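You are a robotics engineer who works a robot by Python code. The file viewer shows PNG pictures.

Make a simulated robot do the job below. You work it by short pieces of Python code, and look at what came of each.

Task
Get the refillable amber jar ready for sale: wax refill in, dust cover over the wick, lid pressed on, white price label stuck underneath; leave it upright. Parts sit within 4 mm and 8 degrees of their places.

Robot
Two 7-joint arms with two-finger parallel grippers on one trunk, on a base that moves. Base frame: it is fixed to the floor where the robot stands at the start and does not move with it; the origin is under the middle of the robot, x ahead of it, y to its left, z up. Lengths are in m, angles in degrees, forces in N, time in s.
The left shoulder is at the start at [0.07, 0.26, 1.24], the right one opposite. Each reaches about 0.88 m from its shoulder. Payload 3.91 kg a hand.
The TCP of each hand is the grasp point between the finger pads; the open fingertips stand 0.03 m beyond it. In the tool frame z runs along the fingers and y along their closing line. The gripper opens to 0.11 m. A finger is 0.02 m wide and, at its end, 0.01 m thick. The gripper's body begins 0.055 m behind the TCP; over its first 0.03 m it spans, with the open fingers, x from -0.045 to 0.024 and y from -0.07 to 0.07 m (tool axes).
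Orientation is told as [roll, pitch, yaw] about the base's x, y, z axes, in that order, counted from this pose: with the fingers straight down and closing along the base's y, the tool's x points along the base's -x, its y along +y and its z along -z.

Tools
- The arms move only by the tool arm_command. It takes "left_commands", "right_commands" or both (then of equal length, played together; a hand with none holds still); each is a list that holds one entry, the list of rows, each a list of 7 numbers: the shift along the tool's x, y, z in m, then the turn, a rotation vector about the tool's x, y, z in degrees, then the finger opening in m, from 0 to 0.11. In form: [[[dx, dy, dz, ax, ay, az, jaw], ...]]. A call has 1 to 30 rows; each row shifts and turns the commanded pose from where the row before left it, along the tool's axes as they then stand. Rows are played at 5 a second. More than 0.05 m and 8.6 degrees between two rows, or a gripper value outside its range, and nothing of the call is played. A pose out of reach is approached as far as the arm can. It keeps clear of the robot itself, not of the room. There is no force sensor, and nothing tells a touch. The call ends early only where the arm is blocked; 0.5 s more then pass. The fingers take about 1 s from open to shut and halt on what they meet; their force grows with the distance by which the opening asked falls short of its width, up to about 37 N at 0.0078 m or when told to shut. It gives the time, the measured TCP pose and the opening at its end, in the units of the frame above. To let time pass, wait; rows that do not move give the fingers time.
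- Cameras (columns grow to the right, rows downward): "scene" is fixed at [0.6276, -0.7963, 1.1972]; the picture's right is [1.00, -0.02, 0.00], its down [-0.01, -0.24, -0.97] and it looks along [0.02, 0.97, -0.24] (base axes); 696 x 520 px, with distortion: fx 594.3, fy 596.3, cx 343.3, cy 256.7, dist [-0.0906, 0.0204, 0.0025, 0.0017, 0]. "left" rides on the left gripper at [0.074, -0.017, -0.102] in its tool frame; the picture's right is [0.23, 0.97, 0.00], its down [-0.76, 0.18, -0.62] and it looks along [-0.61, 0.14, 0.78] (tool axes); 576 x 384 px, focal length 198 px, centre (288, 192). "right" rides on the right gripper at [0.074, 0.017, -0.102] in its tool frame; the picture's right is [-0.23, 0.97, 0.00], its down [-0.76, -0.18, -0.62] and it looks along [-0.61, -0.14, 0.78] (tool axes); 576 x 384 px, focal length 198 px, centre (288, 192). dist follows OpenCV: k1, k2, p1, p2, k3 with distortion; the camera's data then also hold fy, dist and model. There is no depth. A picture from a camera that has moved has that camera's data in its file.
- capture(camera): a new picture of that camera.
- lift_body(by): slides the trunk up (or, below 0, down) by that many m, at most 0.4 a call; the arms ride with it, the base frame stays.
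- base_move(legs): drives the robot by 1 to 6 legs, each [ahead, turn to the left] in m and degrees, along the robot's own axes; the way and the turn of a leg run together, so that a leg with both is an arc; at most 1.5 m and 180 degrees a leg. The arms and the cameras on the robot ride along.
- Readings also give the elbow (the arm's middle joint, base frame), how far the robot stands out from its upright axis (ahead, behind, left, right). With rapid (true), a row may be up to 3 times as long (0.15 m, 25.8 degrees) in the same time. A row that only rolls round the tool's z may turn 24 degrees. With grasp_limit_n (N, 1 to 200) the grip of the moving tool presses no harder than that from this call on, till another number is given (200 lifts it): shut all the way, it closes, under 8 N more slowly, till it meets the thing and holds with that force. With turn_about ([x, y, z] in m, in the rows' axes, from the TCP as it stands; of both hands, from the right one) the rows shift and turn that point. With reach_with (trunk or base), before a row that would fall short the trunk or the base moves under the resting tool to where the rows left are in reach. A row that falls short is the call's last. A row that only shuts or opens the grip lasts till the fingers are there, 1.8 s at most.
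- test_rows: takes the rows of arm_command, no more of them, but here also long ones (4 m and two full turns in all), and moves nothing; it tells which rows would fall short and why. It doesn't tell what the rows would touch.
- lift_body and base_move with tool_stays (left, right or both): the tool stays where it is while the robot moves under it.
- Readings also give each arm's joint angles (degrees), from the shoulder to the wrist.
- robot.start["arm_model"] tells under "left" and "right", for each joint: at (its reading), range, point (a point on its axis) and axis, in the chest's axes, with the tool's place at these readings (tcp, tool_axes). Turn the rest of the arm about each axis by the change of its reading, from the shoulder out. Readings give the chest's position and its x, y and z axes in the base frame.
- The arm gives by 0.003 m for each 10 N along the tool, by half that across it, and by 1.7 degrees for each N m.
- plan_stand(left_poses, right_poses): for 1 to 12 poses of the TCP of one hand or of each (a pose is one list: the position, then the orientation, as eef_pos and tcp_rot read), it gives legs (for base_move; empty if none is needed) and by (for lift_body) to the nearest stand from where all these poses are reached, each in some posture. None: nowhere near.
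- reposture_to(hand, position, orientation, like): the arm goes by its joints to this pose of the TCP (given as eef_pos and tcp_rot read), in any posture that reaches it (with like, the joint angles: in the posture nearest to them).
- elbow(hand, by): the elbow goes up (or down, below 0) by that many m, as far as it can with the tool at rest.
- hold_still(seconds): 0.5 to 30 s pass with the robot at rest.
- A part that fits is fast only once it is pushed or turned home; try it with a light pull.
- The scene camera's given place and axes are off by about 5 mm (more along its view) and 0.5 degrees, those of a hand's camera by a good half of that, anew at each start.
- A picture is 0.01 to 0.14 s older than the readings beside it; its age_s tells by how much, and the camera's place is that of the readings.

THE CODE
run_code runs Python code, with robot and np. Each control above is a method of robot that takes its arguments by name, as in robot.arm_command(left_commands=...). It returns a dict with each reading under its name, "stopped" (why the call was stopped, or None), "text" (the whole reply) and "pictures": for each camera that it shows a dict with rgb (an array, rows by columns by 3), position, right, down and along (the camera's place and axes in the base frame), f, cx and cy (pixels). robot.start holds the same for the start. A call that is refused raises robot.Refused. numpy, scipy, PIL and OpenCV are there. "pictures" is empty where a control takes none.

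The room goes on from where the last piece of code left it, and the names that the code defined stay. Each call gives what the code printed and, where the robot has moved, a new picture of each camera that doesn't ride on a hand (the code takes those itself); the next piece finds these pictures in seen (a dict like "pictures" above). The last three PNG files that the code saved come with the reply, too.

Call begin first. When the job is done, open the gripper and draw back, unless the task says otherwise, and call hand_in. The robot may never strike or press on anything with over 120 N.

Request:
begin()

```text
The code runs in /workdir/runs/start0.
clock: 0.0
left_eef_pos: [0.3669, 0.4482, 1.1226]
left_tcp_rot: [0.0, 0.0, 0.1]
left_gripper_width: 0.1099
left_joint angles: [-14.5, 128.5, 13.8, 128.4, -62.0, 25.7, 144.7]
left_elbow: [0.1602, 0.5519, 1.4627]
right_eef_pos: [0.3182, 0.0146, 1.2225]
right_tcp_rot: [0.0, 0.0, -0.2]
right_gripper_width: 0.11
right_joint angles: [130.9, 0.5, -80.5, 115.8, -77.2, 40.3, -146.3]
right_elbow: [0.3531, -0.2319, 1.4928]
trunk travel left (down, up): [-0.75, 0.19]
robot x, y, heading: [-0.0009, 0.0006, 0.1]
stands out: [0.435, 0.284, 0.636, 0.323]
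chest position: [0.0, -0.0004, 1.2386]
chest axes: [[1.0, 0.0, -0.0001], [0.0, 1.0, -0.0002], [0.0001, 0.0002, 1.0]]
at 0 s; pictures: scene
```

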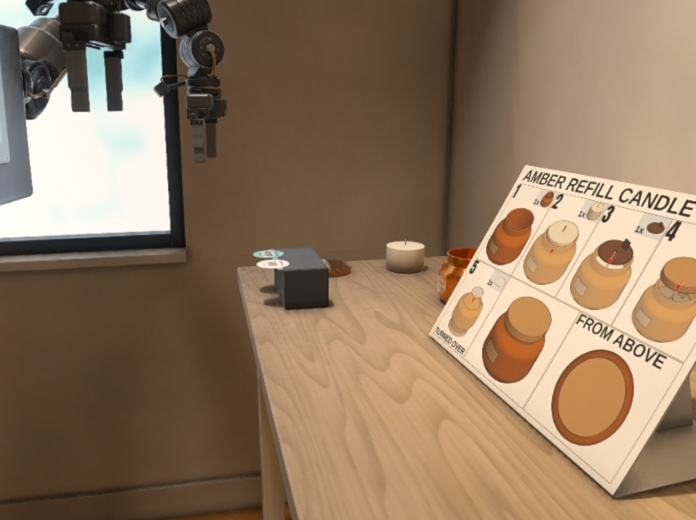

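```python
from PIL import Image
import cv2, json
def save(p,name,scale=1):
    im=Image.fromarray(p['rgb'])
    if scale!=1: im=im.resize((int(im.width*scale),int(im.height*scale)),Image.LANCZOS)
    im.save(name)
for c in ['left','right']:
    r=robot.capture(camera=c)
    print(r['text'])
    save(r['pictures'][c],c+'.png',2)
s=robot.start['pictures']['scene']
save(s,'scene.png',2)
print(robot.start.keys())
print(robot.start['arm_model'])
print({k:v for k,v in s.items() if k!='rgb'})
```

```text
taken
taken
dict_keys(['stopped', 'text', 'clock', 'left_eef_pos', 'left_tcp_rot', 'left_gripper_width', 'left_joint angles', 'left_elbow', 'right_eef_pos', 'right_tcp_rot', 'right_gripper_width', 'right_joint angles', 'right_elbow', 'trunk travel left (down, up)', 'robot x, y, heading', 'stands out', 'chest position', 'chest axes', 'pictures', 'arm_model'])
{'left': {'at': [-14.49, 128.49, 13.79, 128.4, -61.99, 25.67, 144.67], 'range': [[-66.0, 170.0], [-23.0, 147.0], [-147.0, 147.0], [2.0, 144.0], [-84.0, 84.0], [-115.0, 115.0], [-172.0, 172.0]], 'point': [[0.0698, 0.1875, 0.0001], [0.0698, 0.2599, 0.0001], [0.0875, 0.3487, 0.0686], [0.1594, 0.5514, 0.2263], [0.3392, 0.4278, 0.1415], [0.3666, 0.4472, 0.0717], [0.3667, 0.4472, 0.0167]], 'axis': [[0.0, -1.0, -0.0002], [0.9682, 0.0001, -0.2501], [-0.1557, -0.7826, -0.6028], [0.0407, 0.6046, -0.7955], [-0.7351, -0.5211, -0.4337], [-0.5784, 0.8158, 0.0001], [-0.0004, -0.0004, 1.0]], 'slides': [False, False, False, False, False, False, False], 'tcp': [0.3667, 0.4473, -0.1183], 'tool_axes': [[-1.0, -0.0001, -0.0004], [-0.0001, 1.0, 0.0004], [0.0004, 0.0004, -1.0]]}, 'right': {'at': [130.94, 0.48, -80.5, 115.85, -77.21, 40.27, -146.3], 'range': [[-66.0, 170.0], [-23.0, 147.0], [-147.0, 147.0], [2.0, 144.0], [-84.0, 84.0], [-115.0, 115.0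], [-172.0, 172.0]], 'point': [[0.0698, -0.1881, 0.0], [0.0698, -0.2604, 0.0], [0.1556, -0.2614, 0.0744], [0.3525, -0.233, 0.2521], [0.2745, -0.0131, 0.233], [0.3162, 0.0147, 0.1738], [0.3162, 0.0147, 0.1188]], 'axis': [[0.0, -1.0, -0.0002], [0.6554, 0.0002, -0.7553], [0.7552, -0.0084, 0.6554], [-0.6475, -0.1651, 0.744], [0.6352, 0.4224, 0.6466], [-0.5539, 0.8326, 0.0003], [0.0, 0.0004, -1.0]], 'slides': [False, False, False, False, False, False, False], 'tcp': [0.3162, 0.0147, -0.0162], 'tool_axes': [[-1.0, 0.0011, 0.0], [0.0011, 1.0, 0.0004], [0.0, 0.0004, -1.0]]}}
{'position': array([ 0.6276, -0.7963,  1.1972]), 'right': array([ 0.9998, -0.021 ,  0.    ]), 'down': array([-0.0051, -0.2435, -0.9699]), 'along': array([ 0.0204,  0.9697, -0.2435]), 'f': 594.3, 'cx': 343.3, 'cy': 256.7, 'fy': 596.3, 'dist': array([-0.0906,  0.0204,  0.0025,  0.0017,  0.    ]), 'model': 'radial', 'age_s': 0.13}
at 0 s; pictures: left.png, right.png, scene.png
```

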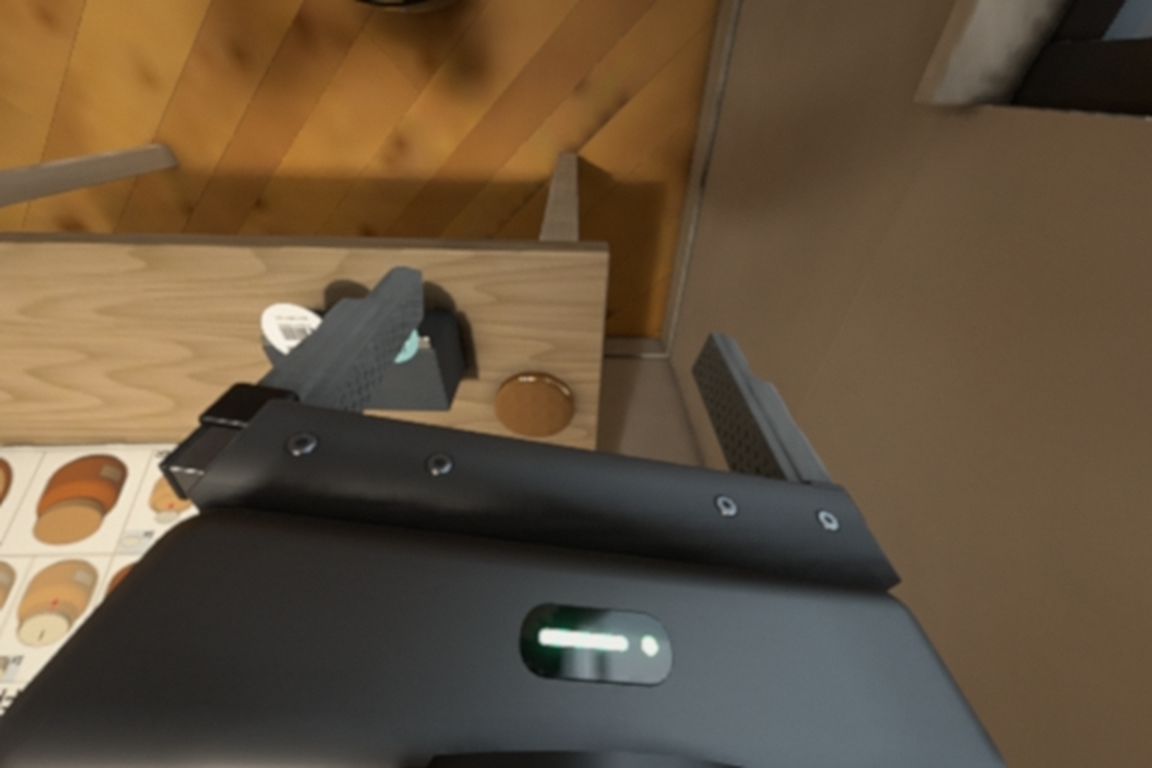

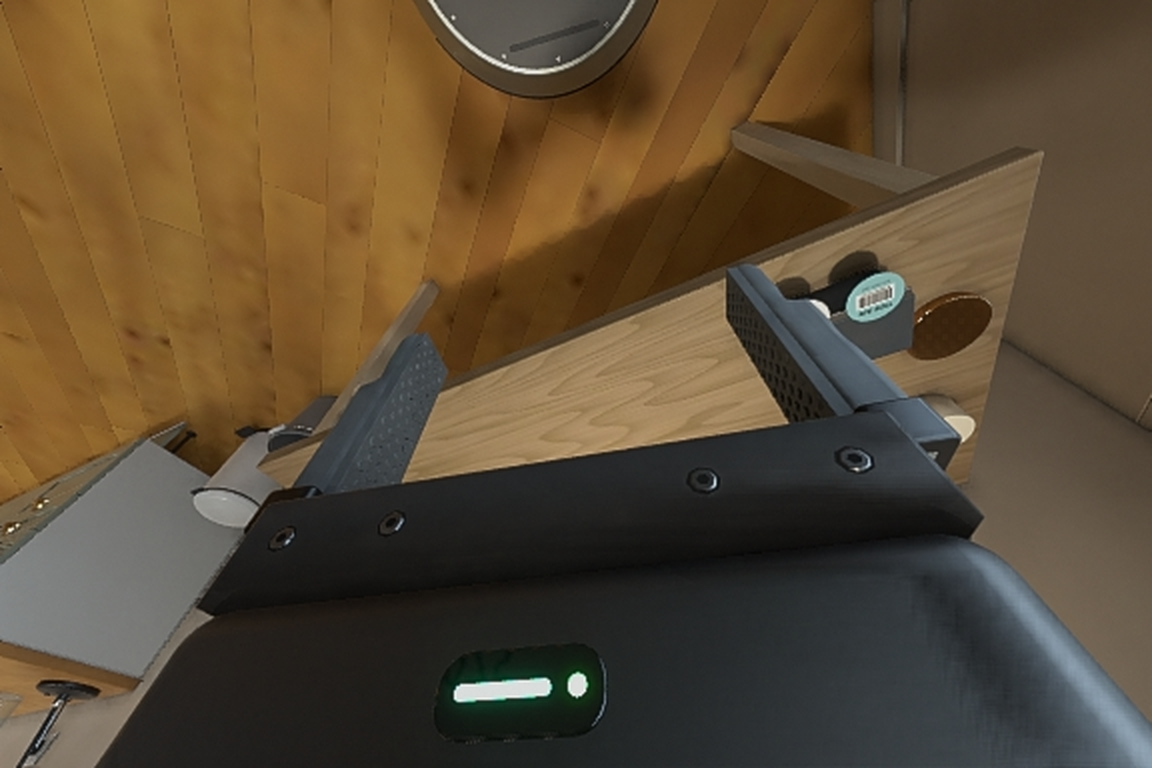

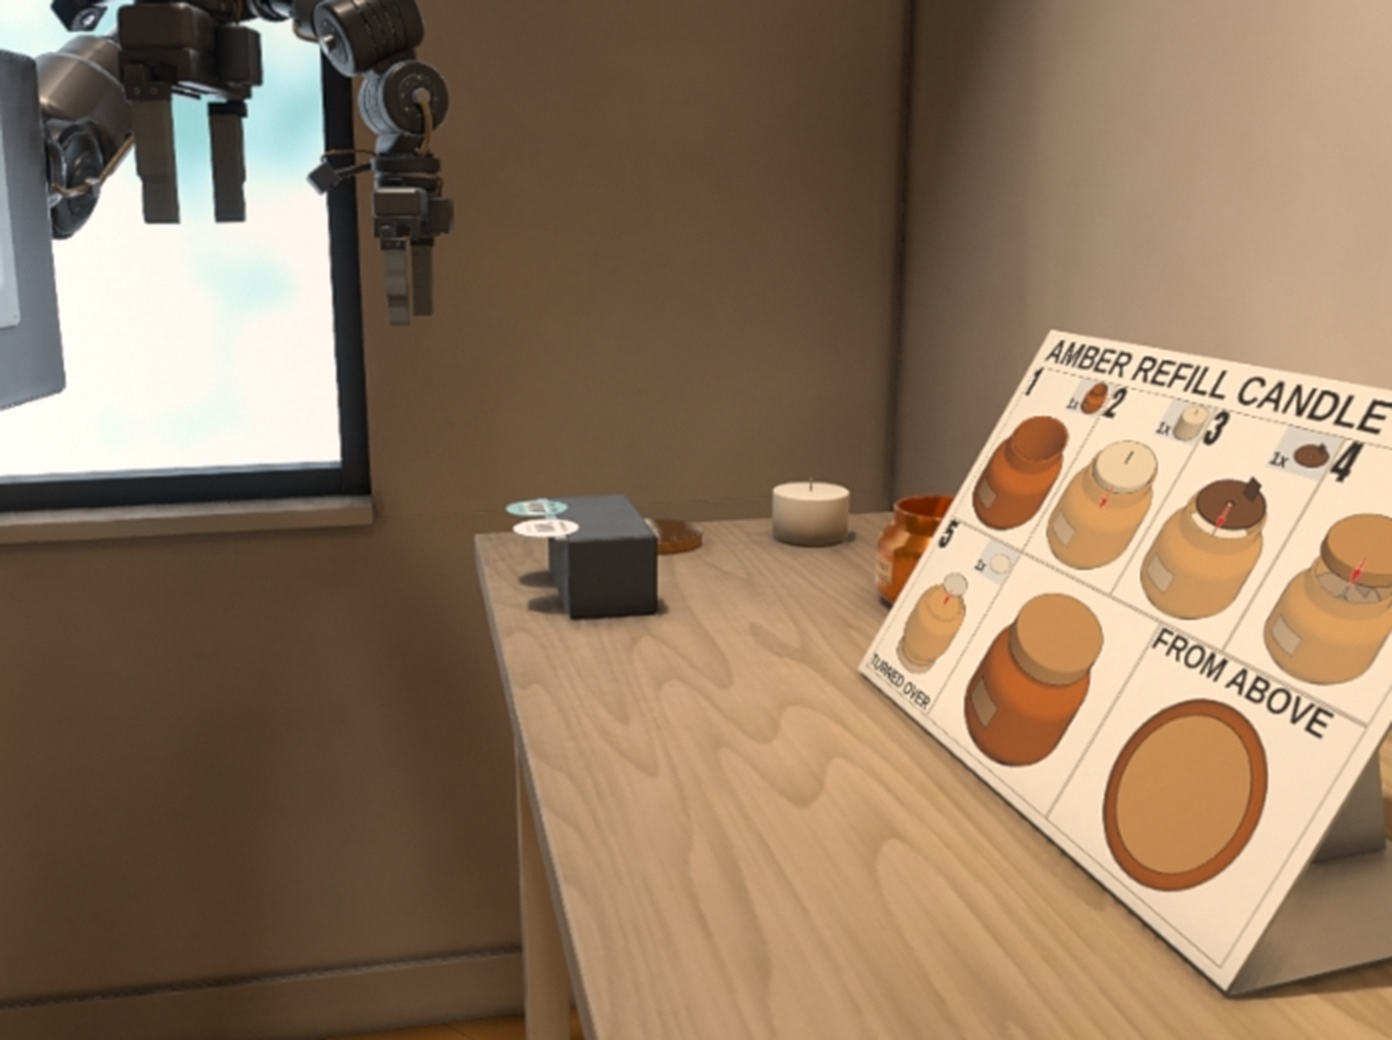

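```python
from scipy.spatial.transform import Rotation as Rot
R0=np.diag([-1.,1,-1])
def rpy2R(rpy): return Rot.from_euler('xyz',rpy,degrees=True).as_matrix()@R0
def R2rpy(R): return Rot.from_matrix(R@R0.T).as_euler('xyz',degrees=True)
def ray(p,u,v):
    if 'dist' in p and p.get('dist') is not None:
        K=np.array([[p['f'],0,p['cx']],[0,p.get('fy',p['f']),p['cy']],[0,0,1]])
        x,y=cv2.undistortPoints(np.array([[[u,v]]],float),K,np.array(p['dist'],float))[0,0]
    else:
        x=(u-p['cx'])/p['f']; y=(v-p['cy'])/p['f']
    d=np.array(p['along'])+x*np.array(p['right'])+y*np.array(p['down'])
    return np.array(p['position'],float),d/np.linalg.norm(d)
def proj(p,X):
    X=np.atleast_2d(np.array(X,float))-np.array(p['position'])
    c=np.stack([X@np.array(p['right']),X@np.array(p['down']),X@np.array(p['along'])],1)
    if 'dist' in p and p.get('dist') is not None:
        K=np.array([[p['f'],0,p['cx']],[0,p.get('fy',p['f']),p['cy']],[0,0,1]])
        return cv2.projectPoints(c,np.zeros(3),np.zeros(3),K,np.array(p['dist'],float))[0][:,0]
    return np.stack([p['cx']+p['f']*c[:,0]/c[:,2],p['cy']+p['f']*c[:,1]/c[:,2]],1)
def tri(obs):
    A=np.zeros((3,3));b=np.zeros(3);rs=[]
    for p,u,v in obs:
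        o,d=ray(p,u,v);M=np.eye(3)-np.outer(d,d);A+=M;b+=M@o;rs.append((o,M))
    X=np.linalg.solve(A,b)
    return X,[round(float(np.linalg.norm(M@(X-o))),4) for o,M in rs]
def onz(p,u,v,z):
    o,d=ray(p,u,v);return o+d*(z-o[2])/d[2]
def cap(c):
    return robot.capture(camera=c)['pictures'][c]
L0=cap('left');Rr0=cap('right');S0=s
print({k:v for k,v in L0.items() if k!='rgb'})
np.set_printoptions(precision=4,suppress=True)
print('corner',tri([(S0,475/2,535/2),(L0,607/2,247/2),(Rr0,1043/2,152/2)]))
print('lid',tri([(S0,672/2,530/2),(L0,535/2,404/2),(Rr0,950/2,326/2)]))
print('teal',tri([(S0,537/2,508/2),(Rr0,875/2,296/2)]))
print('white',tri([(S0,546/2,528/2),(L0,293/2,328/2)]))
```

```text
{'position': array([0.2943, 0.4311, 1.2236]), 'right': array([-2.269e-01,  9.739e-01,  1.000e-04]), 'down': array([0.7605, 0.1771, 0.6247]), 'along': array([ 0.6084,  0.1418, -0.7809]), 'f': 197.6, 'cx': 288.0, 'cy': 192.0, 'age_s': 0.12}
corner (array([0.4179, 0.4905, 0.8521]), [0.0016, 0.0019, 0.0032])
lid (array([0.6289, 0.461 , 0.8585]), [0.0101, 0.008, 0.0066])
teal (array([0.5079, 0.3093, 0.9259]), [0.0004, 0.0004])
white (array([0.5226, 0.2321, 0.9257]), [0.001, 0.001])
at 0 s; pictures: none, as the robot has not moved
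```

```python
ST={}
def upd(r):
    for k,v in r.items():
        if k not in('pictures','text'): ST[k]=v
    return r
upd(robot.start)
JAW={'left':0.11,'right':0.11}
def pose(h): return np.array(ST[h+'_eef_pos'],float),rpy2R(ST[h+'_tcp_rot'])
def mkrows(p0,Ra,p1,Rb,jaw,step=0.03,astep=6,n=None):
    rv=Rot.from_matrix(Ra.T@Rb).as_rotvec()
    if n is None:
        n=int(max(1,np.ceil(np.linalg.norm(p1-p0)/step),np.ceil(np.degrees(np.linalg.norm(rv))/astep)))
    rows=[];Rc=Ra.copy();dR=Rot.from_rotvec(rv/n).as_matrix()
    for i in range(n):
        d=Rc.T@((p1-p0)/n)
        rows.append([float(x) for x in d]+[float(x) for x in np.degrees(rv/n)]+[float(jaw)])
        Rc=Rc@dR
    return rows
def send(h,rows,**kw):
    r=None
    for i in range(0,len(rows),30):
        r=upd(robot.arm_command(**{h+'_commands':[rows[i:i+30]]},**kw))
        if r['stopped']: print('STOPPED',r['stopped']);break
    return r
def show(h):
    print(h,np.array(ST[h+'_eef_pos']),ST[h+'_tcp_rot'],'w',ST[h+'_gripper_width'],'q',ST[h+'_joint angles'],'elb',ST[h+'_elbow'],'t',ST['clock'])
def move(h,pos=None,R=None,jaw=None,step=0.03,astep=6,quiet=False,**kw):
    p0,Ra=pose(h)
    p1=p0 if pos is None else np.array(pos,float)
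    if R is None: Rb=Ra
    else:
        Rb=np.array(R,float)
        if Rb.shape==(3,): Rb=rpy2R(Rb)
    if jaw is not None: JAW[h]=jaw
    r=send(h,mkrows(p0,Ra,p1,Rb,JAW[h],step,astep),**kw)
    if not quiet: show(h)
    return r
def test(h,pos,R):
    p0,Ra=pose(h);Rb=np.array(R,float)
    if Rb.shape==(3,): Rb=rpy2R(Rb)
    rows=mkrows(p0,Ra,np.array(pos,float),Rb,JAW[h],0.04,8)
    if len(rows)>30: rows=mkrows(p0,Ra,np.array(pos,float),Rb,JAW[h],n=30)
    r=robot.test_rows(**{h+'_commands':[rows]});print(r['text']);return r
def view(p,name,scale=2,rot=True):
    save(p,name,scale)
for uv in [(595/2,1039/2),(520/2,720/2),(890/2,512/2),(862/2,675/2),(1228/2,992/2),(811/2,545/2),(570/2,617/2),(657/2,613/2)]:
    print(uv,onz(S0,*uv,0.85))
r=move('left',[0.55,0.32,1.22],[0,0,0])
print(r['text'])
L1=cap('left');save(L1,'left.png',2)
```

```text
(297.5, 519.5) [ 0.5966 -0.3542  0.85  ]
(260.0, 360.0) [ 0.5254 -0.0125  0.85  ]
(445.0, 256.0) [0.9025 0.5886 0.85  ]
(431.0, 337.5) [0.7827 0.0677 0.85  ]
(614.0, 496.0) [ 0.8902 -0.3323  0.85  ]
(405.5, 272.5) [0.7888 0.4433 0.85  ]
(285.0, 308.5) [0.5447 0.2104 0.85  ]
(328.5, 306.5) [0.6223 0.22   0.85  ]
left [0.5327 0.3307 1.2106] [-0.2, -0.3, 0.0] w 0.1099 q [-44.0, 146.9, 54.5, 91.2, -82.7, 36.8, 138.6] elb [0.313, 0.4439, 1.4663] t 2.5
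clock: 2.5
left_eef_pos: [0.5327, 0.3307, 1.2106]
left_tcp_rot: [-0.2, -0.3, 0.0]
left_gripper_width: 0.1099
left_joint angles: [-44.0, 146.9, 54.5, 91.2, -82.7, 36.8, 138.6]
left_elbow: [0.313, 0.4439, 1.4663]
left hand out of reach, approached as far as the arm can: row 9 (row 9: joint 2, 5 at its end (1 is at the shoulder); short by 0.022 m and 0.0 degrees)
right_eef_pos: [0.3179, 0.0149, 1.2225]
right_tcp_rot: [0.0, 0.0, -0.2]
right_gripper_width: 0.11
right_joint angles: [131.0, 0.4, -80.5, 115.8, -77.2, 40.3, -146.4]
right_elbow: [0.3491, -0.232, 1.4936]
left joints allow a turn about the tool's z of: [310.0, -30.0]
trunk travel left (down, up): [-0.75, 0.19]
robot x, y, heading: [-0.0009, 0.0006, 0.1]
stands out: [0.586, 0.284, 0.529, 0.323]
chest position: [-0.0004, -0.0005, 1.2384]
chest axes: [[1.0, 0.0001, 0.0002], [-0.0001, 1.0, -0.0002], [-0.0002, 0.0002, 1.0]]
at 2 s; pictures: scene, left.png
```

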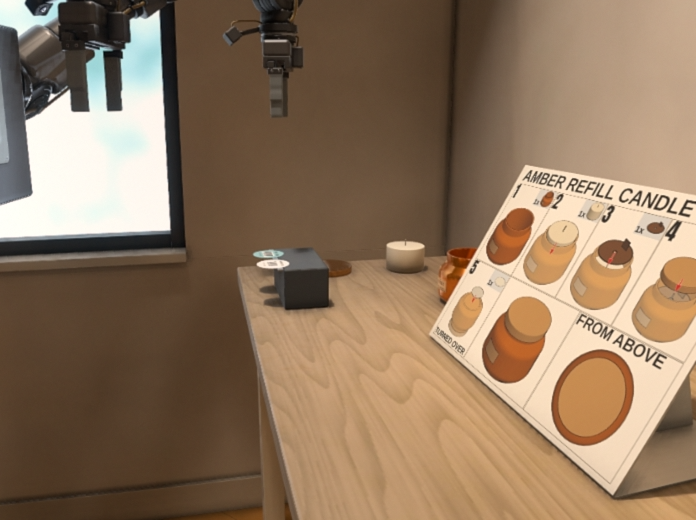

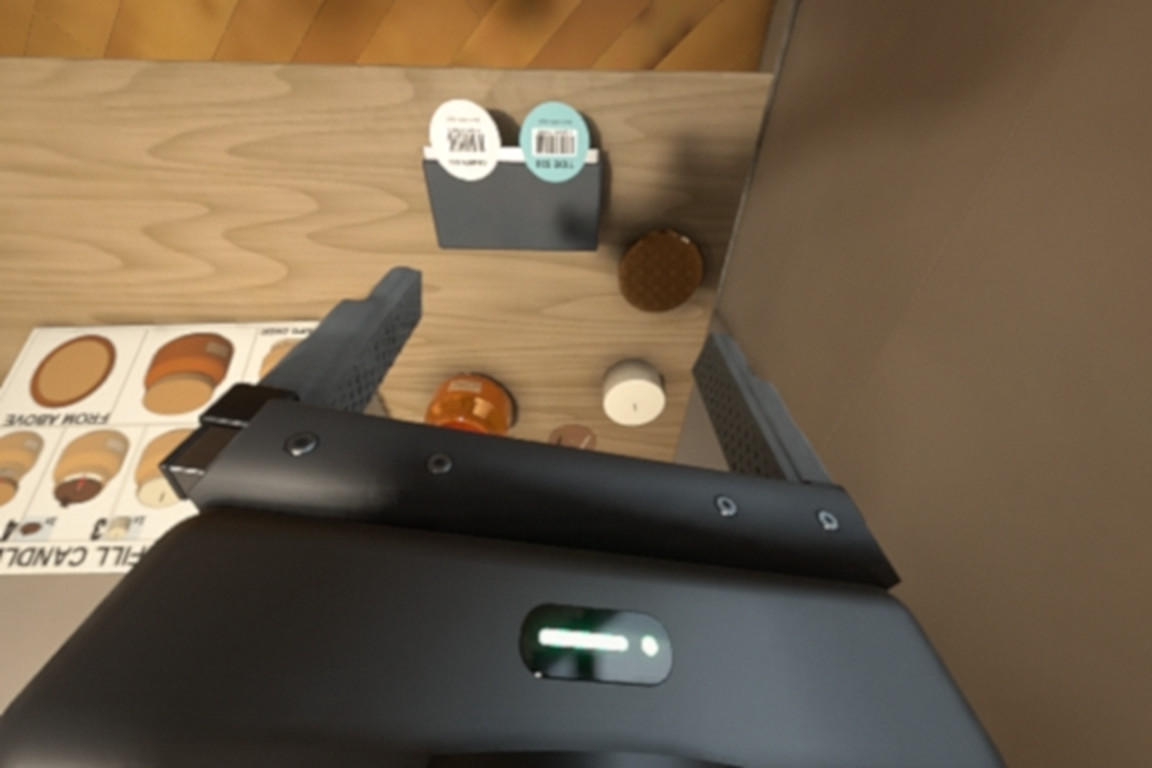

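```python
AM=robot.start['arm_model']
def fk(h,q,full=False):
    m=AM[h];R=np.eye(3);t=np.zeros(3);pts=[];axs=[]
    for i in range(7):
        a=np.array(m['axis'][i]);a=a/np.linalg.norm(a);p=np.array(m['point'][i])
        pts.append(R@p+t);axs.append(R@a)
        Ri=Rot.from_rotvec(a*np.radians(q[i]-m['at'][i])).as_matrix()
        t=t+R@(p-Ri@p);R=R@Ri
    P=R@np.array(m['tcp'])+t;Rt=R@np.array(m['tool_axes']).T
    if full: return P,Rt,np.array(pts),np.array(axs)
    return P,Rt
def chest(): return np.array(ST['chest position']),np.array(ST['chest axes']).T
cp,cR=chest()
for h in['left','right']:
    P,Rt=fk(h,ST[h+'_joint angles']);print(cp+cR@P,R2rpy(cR@Rt),ST[h+'_eef_pos'])
print('wall floor',onz(L0,668/2,350/2,0),onz(L0,715/2,50/2,0),onz(Rr0,875/2,20/2,0),onz(Rr0,872/2,150/2,0))
print('leg',onz(L0,567/2,155/2,0),onz(L0,165/2,152/2,0),onz(Rr0,740/2,128/2,0),onz(Rr0,430/2,283/2,0))
print('edge',onz(L1,0,58/2,.85),onz(L1,772/2,73/2,.85),onz(L1,680/2,440/2,.85))
print('teal',tri([(S0,537/2,508/2),(Rr0,875/2,296/2),(L1,555/2,141/2)]))
print('white',tri([(S0,546/2,528/2),(L0,293/2,328/2),(L1,465/2,140/2)]))
print('lid',tri([(L1,661/2,271/2),(L0,535/2,404/2),(Rr0,950/2,326/2)]))
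print('wax',tri([(L1,635/2,404/2),(S0,811/2,490/2)]))
print('jar',onz(L1,470/2,410/2,.88),'cover',onz(L1,572/2,440/2,.85))
print('card',onz(L1,35/2,328/2,.85),onz(L1,320/2,322/2,.85))
```

```text
[0.5325 0.3305 1.2084] [-0.1519 -0.3126  0.0569] [0.5327, 0.3307, 1.2106]
[0.3155 0.0146 1.2224] [-0.0189 -0.034   0.0724] [0.3179, 0.0149, 1.2225]
wall floor [1.0129 0.949  0.    ] [0.1876 0.744  0.    ] [0.3196 0.7771 0.    ] [0.6198 0.8331 0.    ]
leg [0.4794 0.4493 0.    ] [ 0.7185 -0.6084  0.    ] [0.4761 0.457  0.    ] [ 0.7048 -0.6075 -0.    ]
edge [ 0.5724 -0.1984  0.85  ] [0.4243 0.4876 0.85  ] [0.9003 0.5938 0.85  ]
teal (array([0.509 , 0.307 , 0.9269]), [0.0013, 0.0023, 0.003])
white (array([0.5247, 0.2316, 0.9256]), [0.0015, 0.0025, 0.0034])
lid (array([0.6176, 0.4544, 0.8659]), [0.0043, 0.0025, 0.0032])
wax (array([0.7922, 0.4717, 0.9056]), [0.0017, 0.0017])
jar [0.8829 0.248  0.88  ] cover [0.9424 0.4161 0.85  ]
card [ 0.8952 -0.3409  0.85  ] [0.797  0.0382 0.85  ]
at 2 s; pictures: none, as the robot has not moved
```

```python
from scipy.optimize import least_squares
LIM=np.array(AM['left']['range'])
def ik(h,P,R,q0,cp=None,cR=None,wq=0.002,margin=2):
    if cp is None: cp,cR=chest()
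    Pl=cR.T@(np.array(P)-cp);Rl=cR.T@R
    q=np.clip(np.array(q0,float),LIM[:,0]+margin,LIM[:,1]-margin)
    mid=LIM.mean(1);half=(LIM[:,1]-LIM[:,0])/2
    for it in range(80):
        p,Rt,pts,axs=fk(h,q,True)
        e=np.r_[Pl-p,0.25*Rot.from_matrix(Rl@Rt.T).as_rotvec()]
        J=np.vstack([np.cross(axs,p-pts).T,0.25*axs.T])
        free=np.ones(7)
        for _ in range(3):
            Jw=J*free
            Jp=Jw.T@np.linalg.inv(Jw@Jw.T+1e-5*np.eye(6)+min(1e-2,e@e*0.3)*np.eye(6))
            dq=Jp@e
            if wq>0 and it<60:
                x=(q-mid)/half
                g=-(x**5)*0.25*free
                dq=dq+(np.eye(7)-Jp@Jw)@g
            dq=np.degrees(dq)*free
            m=np.abs(dq).max()
            if m>15: dq*=15/m
            qn=q+dq
            bad=((qn<LIM[:,0]+margin)&(dq<0)|(qn>LIM[:,1]-margin)&(dq>0))&(free>0)&((q<=LIM[:,0]+margin+1e-6)|(q>=LIM[:,1]-margin-1e-6))
            if not bad.any(): break
            free[bad]=0
        q=np.clip(qn,LIM[:,0]+margin,LIM[:,1]-margin)
        if np.abs(dq).max()<0.02: break
    p,Rt=fk(h,q)
    err=np.linalg.norm(np.r_[Pl-p,0.25*Rot.from_matrix(Rl@Rt.T).as_rotvec()])
    return q,err
rng=np.random.default_rng(0)
def iks(h,P,R,cp=None,cR=None,n=12,pr=True):
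    R=np.array(R,float)
    if R.shape==(3,): R=rpy2R(R)
    if cp is None: cp,cR=chest()
    out=[]
    for k in range(n):
        q0=np.array(ST[h+'_joint angles']) if k==0 else rng.uniform(LIM[:,0]*0.8,LIM[:,1]*0.8)
        q,e=ik(h,P,R,q0,cp,cR)
        if e<0.002 and not any(np.abs(q-o[0]).max()<20 for o in out):
            mg=np.minimum(q-LIM[:,0],LIM[:,1]-q).min()
            out.append((q,mg,cp+cR@fk(h,q,True)[2][3]))
    out.sort(key=lambda o:-o[1])
    if pr:
        for q,mg,el in out: print('  ',q.round(0),'margin',round(mg),'elbow',el.round(2))
        if not out: print('   none')
    return out
import time
t=time.time()
iks('right',[0.45,-0.25,1.1],[0,0,180]);print(time.time()-t)
iks('right',[0.45,-0.25,1.1],[0,0,130])
iks('right',[0.55,-0.2,1.1],[0,0,10])
test('right',[0.42,-0.15,1.15],[0,0,-150]);test('right',[0.42,-0.15,1.15],[0,0,150])
```

```text
[ 126.   36. -116.  122.  -71.   22.   -7.] margin 13 elbow [ 0.34 -0.46  1.42]
   [-52. 145.  61. 122. -69.  23.  -6.] margin 2 elbow [ 0.34 -0.46  1.43]
0.7383227348327637
   [ 126.   36. -116.  122.  -71.   22.   43.] margin 13 elbow [ 0.34 -0.46  1.42]
   [-52. 145.  61. 122. -69.  23.  44.] margin 2 elbow [ 0.34 -0.46  1.43]
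   [ 120.   22. -116.   95.  -74.   26.  150.] margin 10 elbow [ 0.39 -0.38  1.41]
every row is in reach
right hand would fall short: row 5, 6, 7, 8, 9, 10, 11, 12, 13, 14, 15, 16, 17, 18, 19 (row 5: joint 1, 7 at its end (1 is at the shoulder); short by 0.009 m and 6.0 degrees; another posture of the arm reaches the last pose; with reach_with the robot looks for a place from which the rows are in reach)
at 2 s; pictures: scene
```

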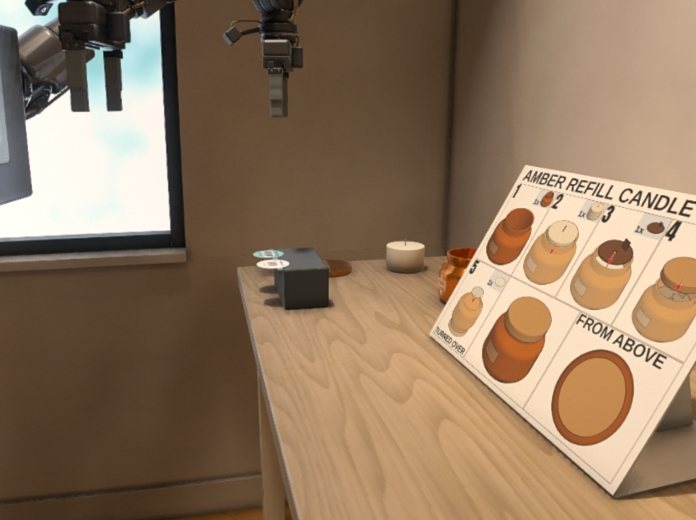

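```python
move('right',[0.45,-0.2,1.15],[0,0,-90])
move('right',[0.47,-0.25,1.12],[0,0,-150])
move('right',[0.47,-0.25,1.12],[0,25,-170])
p=cap('right');save(p,'right.png',2);Rb=p
```

```text
right [ 0.4482 -0.198   1.151 ] [-0.1, 0.1, -90.1] w 0.11 q [131.9, 28.4, -113.6, 119.3, -70.0, 30.6, -91.1] elb [0.3375, -0.4131, 1.459] t 6.1
right [ 0.4696 -0.2516  1.1209] [0.0, 0.2, -150.1] w 0.11 q [127.5, 34.7, -116.5, 116.9, -72.7, 25.2, -41.0] elb [0.3382, -0.4531, 1.4313] t 8.7
right [ 0.4711 -0.2485  1.1183] [0.4, 24.9, -169.9] w 0.11 q [128.7, 41.6, -114.0, 135.7, -68.3, -3.0, -8.1] elb [0.3149, -0.4906, 1.4202] t 10.3
at 10 s; pictures: scene, right.png
```

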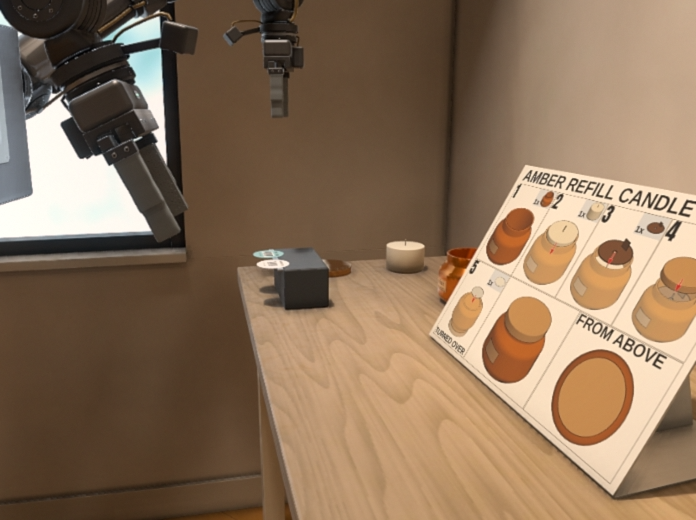

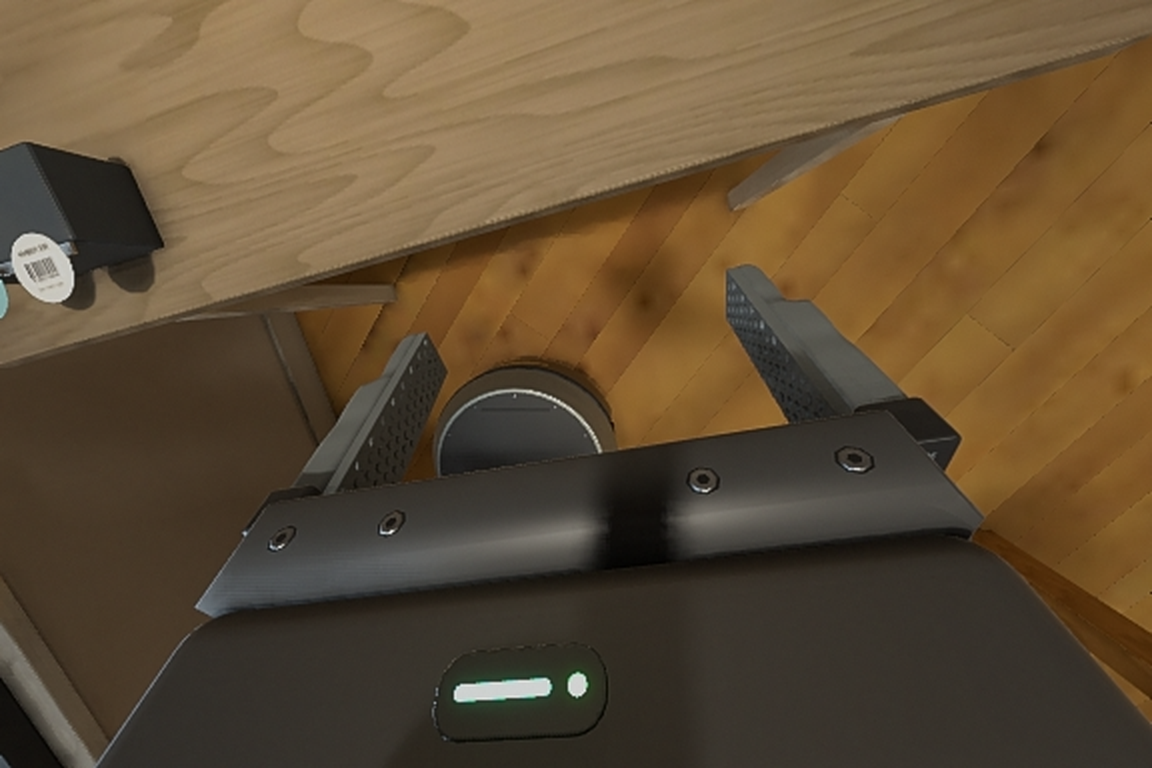

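```python
move('right',[0.42,-0.27,1.10],[0,-35,-200])
p=cap('right');save(p,'right.png',2);Rb=p
```

```text
right [ 0.4188 -0.272   1.1016] [-0.1, -35.0, 160.3] w 0.11 q [121.6, 35.6, -124.5, 103.7, -75.6, 55.7, -10.2] elb [0.3521, -0.4589, 1.3929] t 13.4
at 13 s; pictures: scene, right.png
```

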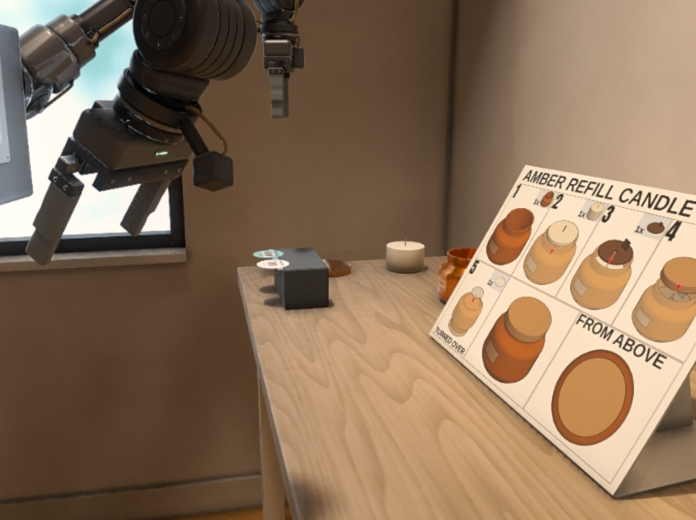

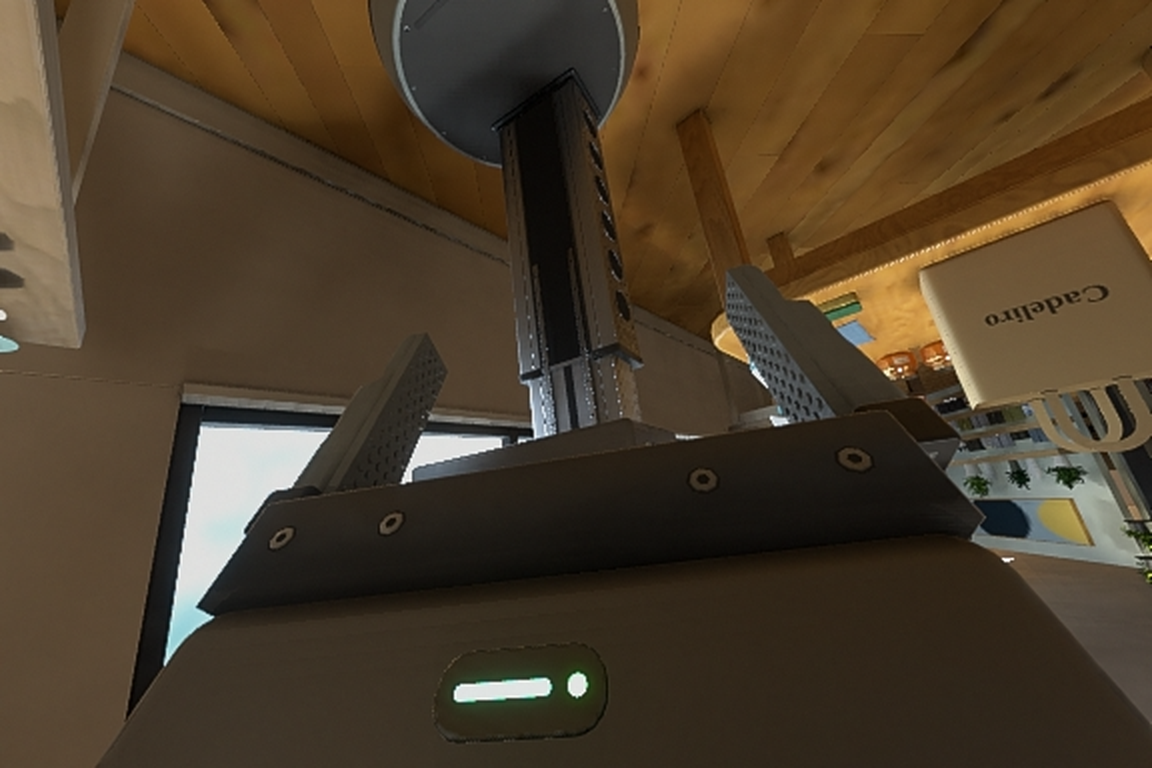

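```python
move('right',[0.47,-0.25,1.15],[0,0,-120])
move('right',[0.55,-0.22,1.15],[0,0,-30])
def TR(yaw=0,pitch=0,roll=0):
    # table-aligned orientation; pitch>0: fingers tilt forward
    return Rot.from_euler('z',12.3+yaw,degrees=True).as_matrix()@Rot.from_euler('y',-pitch,degrees=True).as_matrix()@Rot.from_euler('x',roll,degrees=True).as_matrix()@R0
c12,s12=np.cos(np.radians(12.3)),np.sin(np.radians(12.3))
def W(u,v,z): return np.array([u*c12-v*s12,u*s12+v*c12,z])
def UV(P): return np.array([P[0]*c12+P[1]*s12,-P[0]*s12+P[1]*c12,P[2]])
test('right',W(0.65,-0.31,1.1),TR(-12,45))
iks('right',W(0.65,-0.31,1.1),TR(-12,45))
```

```text
right [ 0.4721 -0.2516  1.1507] [-0.5, 0.2, -119.9] w 0.11 q [137.1, 31.0, -126.9, 115.0, -64.3, 31.9, -72.0] elb [0.3121, -0.4352, 1.4743] t 16.8
right [ 0.5496 -0.2188  1.1501] [-0.2, -0.3, -29.8] w 0.11 q [132.3, 19.8, -130.8, 95.9, -62.4, 36.4, -169.4] elb [0.3527, -0.366, 1.471] t 20.2
right hand would fall short: row 5, 6, 7 (row 5: joint 3, 7 at its end (1 is at the shoulder); short by 0.017 m and 5.0 degrees; another posture of the arm reaches the last pose; with reach_with the robot looks for a place from which the rows are in reach)
   [  48.   -2.  -13.   97.   -4. -100.   17.] margin 15 elbow [ 0.37 -0.24  1.01]
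   [  51.    3.  -29.   95.   35. -101.   -7.] margin 14 elbow [ 0.38 -0.27  1.02]
   [ 98.  24. -91.  90. -72. -33. 150.] margin 12 elbow [ 0.42 -0.39  1.29]
at 20 s; pictures: scene
```

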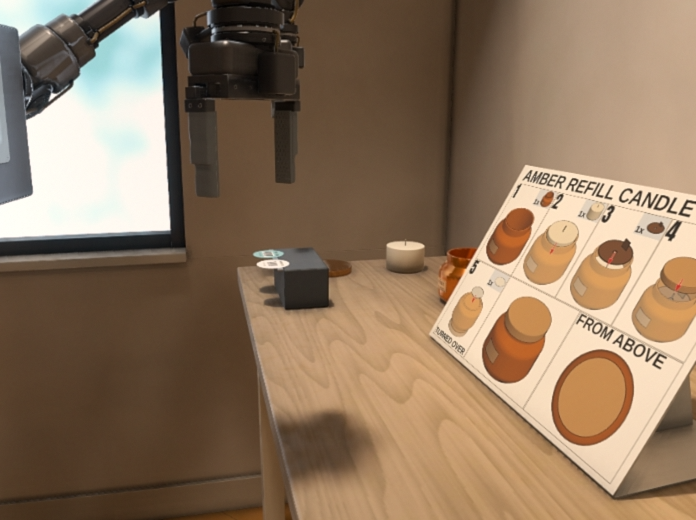

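```python
def stand(u,v,z,yaw=0):
    return W(u,v,z),Rot.from_euler('z',12.3+yaw,degrees=True).as_matrix()
for z in [1.24,1.40]:
    cp_,cR_=stand(0.35,0.0,z)
    print('trunk',z)
    for nm,h,P,R in [('cover','left',W(1.009,0.206,0.885),TR()),('wax','left',W(0.874,0.292,0.92),TR()),('lid','left',W(0.70,0.312,0.885),TR()),('jarhigh','left',W(0.915,0.054,1.06),TR()),('jar','right',W(0.915,0.054,0.93),TR()),('mid','left',W(0.75,0.0,1.0),TR())]:
        print(nm,h);iks(h,P,R,cp_,cR_)
```

```text
trunk 1.24
cover left
   [  86.   10. -106.   44.  -75.    9.  126.] margin 9 elbow [0.72 0.46 1.2 ]
   [  47.   -2.  -15.   63.   28. -111.  -15.] margin 4 elbow [0.65 0.39 1.  ]
   [  56.   -6.   23.   43.  -76. -113.   66.] margin 2 elbow [0.68 0.39 1.05]
   [  56.   -3.  -29.   44.   75. -113.  -54.] margin 2 elbow [0.68 0.38 1.05]
wax left
   [  95.   38. -110.   99.  -73.    1.  151.] margin 11 elbow [0.62 0.61 1.26]
lid left
   [103. -21. 136. 135.  51. -18. 168.] margin 2 elbow [0.73 0.31 1.3 ]
jarhigh left
   [ 110.    3. -109.   79.  -76.   23.  165.] margin 7 elbow [0.71 0.41 1.36]
jar right
   [  90.  -15. -103.   51.  -80.    8.  156.] margin 4 elbow [0.79 0.03 1.23]
mid left
   none
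trunk 1.4
cover left
   [ 49.   0.  -8.  28. -27. -76.  32.] margin 23 elbow [0.65 0.41 1.18]
   [ 45.  -4.  -4.  35.  -1. -80.   6.] margin 19 elbow [0.64 0.38 1.16]
   [ 47.  -7.  -1.  31.  20. -78. -14.] margin 16 elbow [0.65 0.36 1.17]
wax left
   [ 68.  34. -95.  80. -69. -15. 133.] margin 15 elbow [0.61 0.59 1.27]
   [  19.   -0.    7.   88.   -8. -107.    1.] margin 8 elbow [0.5  0.38 1.05]
   [  19.    6.   -8.   87.   27. -107.  -21.] margin 8 elbow [0.5  0.41 1.05]
lid left
   [  -8.    6.   -1.  113.   22. -106.  -19.] margin 9 elbow [0.32 0.38 1.02]
jarhigh left
   none
jar right
   [ 49. -18. -26.  32. -55. -79.  85.] margin 5 elbow [0.72 0.02 1.19]
   [ 39. -20. -23.  49. -18. -92.  48.] margin 3 elbow [0.67 0.02 1.14]
mid left
   none
at 20 s; pictures: none, as the robot has not moved
```

```python
def TF(yaw=0,pitch=0,spin=0,roll=0):
    return TR(yaw,pitch,roll)@Rot.from_euler('z',spin,degrees=True).as_matrix()
move('right',W(0.48,-0.33,1.15),TF(0,0,170))
Rg=TF(0,72,180)
test('right',W(0.66,-0.31,1.07),Rg)
iks('right',W(0.66,-0.31,1.07),Rg)
```

```text
right [ 0.5395 -0.2192  1.1501] [0.2, 0.0, -158.1] w 0.11 q [128.1, 23.8, -120.5, 97.1, -72.6, 32.4, -43.0] elb [0.3622, -0.387, 1.449] t 25.1
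every row is in reach
   [  58.   34.  -60.  102.  -16.  -55. -105.] margin 42 elbow [ 0.36 -0.45  1.08]
   [ 72.  38. -81. 103. -13. -53. -89.] margin 41 elbow [ 0.38 -0.47  1.15]
   [ 32. -21.  13. 103.  -8. -64. 160.] margin 2 elbow [ 0.29 -0.13  0.95]
at 25 s; pictures: scene
```

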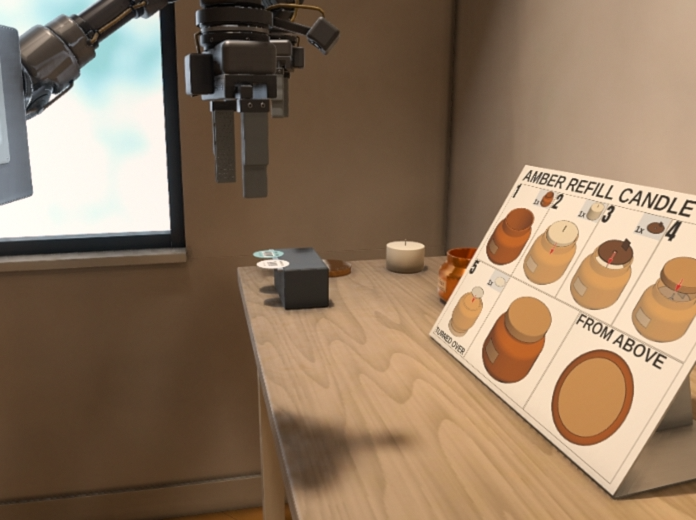

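```python
move('right',W(0.66,-0.31,1.07),Rg)
p=cap('right');save(p,'right.png',2.5);Rc1=p
```

```text
right [ 0.7108 -0.1625  1.0687] [-0.8, 72.0, -168.4] w 0.11 q [99.8, 32.0, -123.0, 102.8, -4.1, -51.2, -61.6] elb [0.4042, -0.4387, 1.2811] t 28.3
at 28 s; pictures: scene, right.png
```

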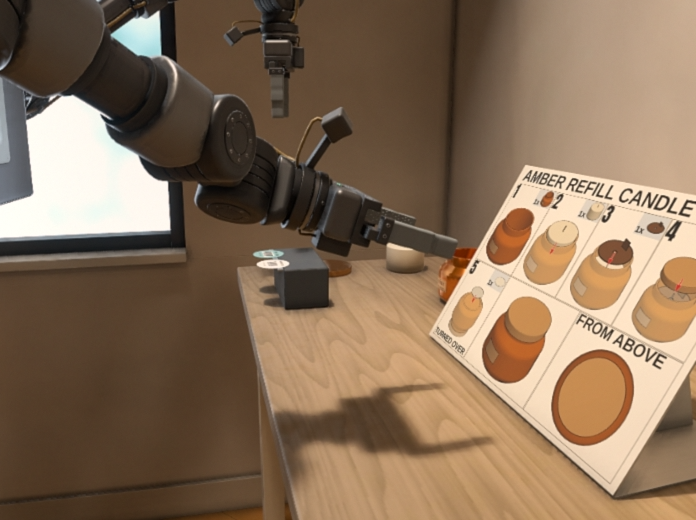

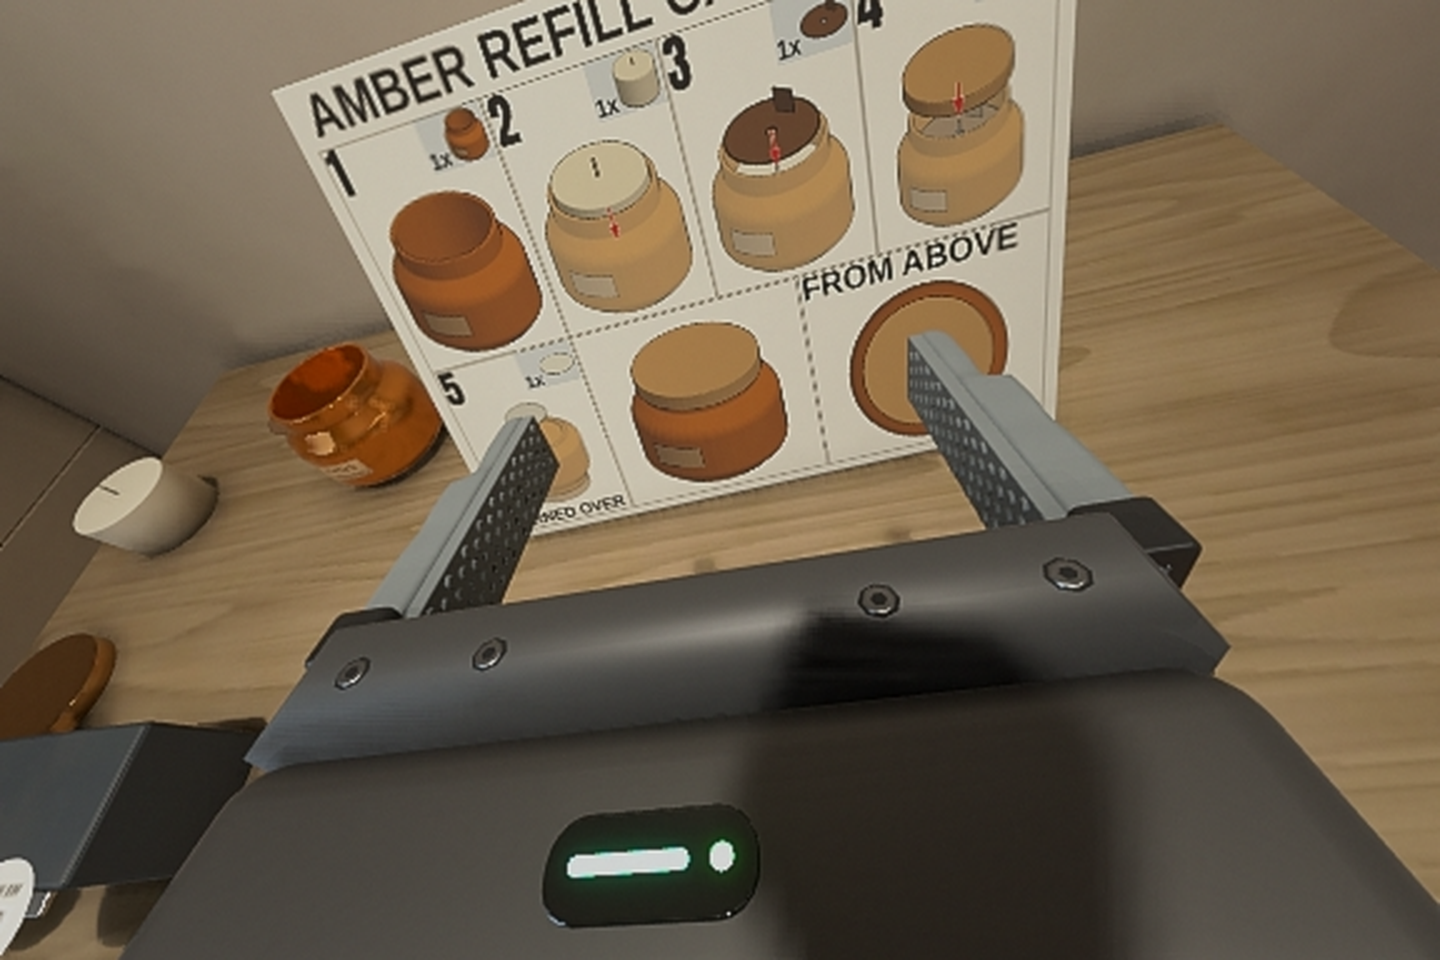

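```python
move('right',W(0.74,-0.2,0.97),TF(0,68,180))
p=cap('right');save(p,'right.png',2.5);Rc2=p
move('right',W(0.78,-0.36,1.08),TF(0,75,180))
p=cap('right');save(p,'right2.png',2.5);Rc3=p
```

```text
right [ 0.7639 -0.0373  0.9706] [0.0, 68.0, -167.5] w 0.11 q [86.9, 9.8, -119.1, 74.2, -9.2, -45.7, -57.1] elb [0.4434, -0.298, 1.2013] t 30.1
right [ 0.8385 -0.1828  1.0777] [-1.0, 74.9, -168.8] w 0.11 q [96.3, 23.4, -122.8, 70.4, -0.3, -29.2, -62.2] elb [0.4279, -0.3856, 1.2564] t 32.0
at 32 s; pictures: scene, right.png, right2.png
```

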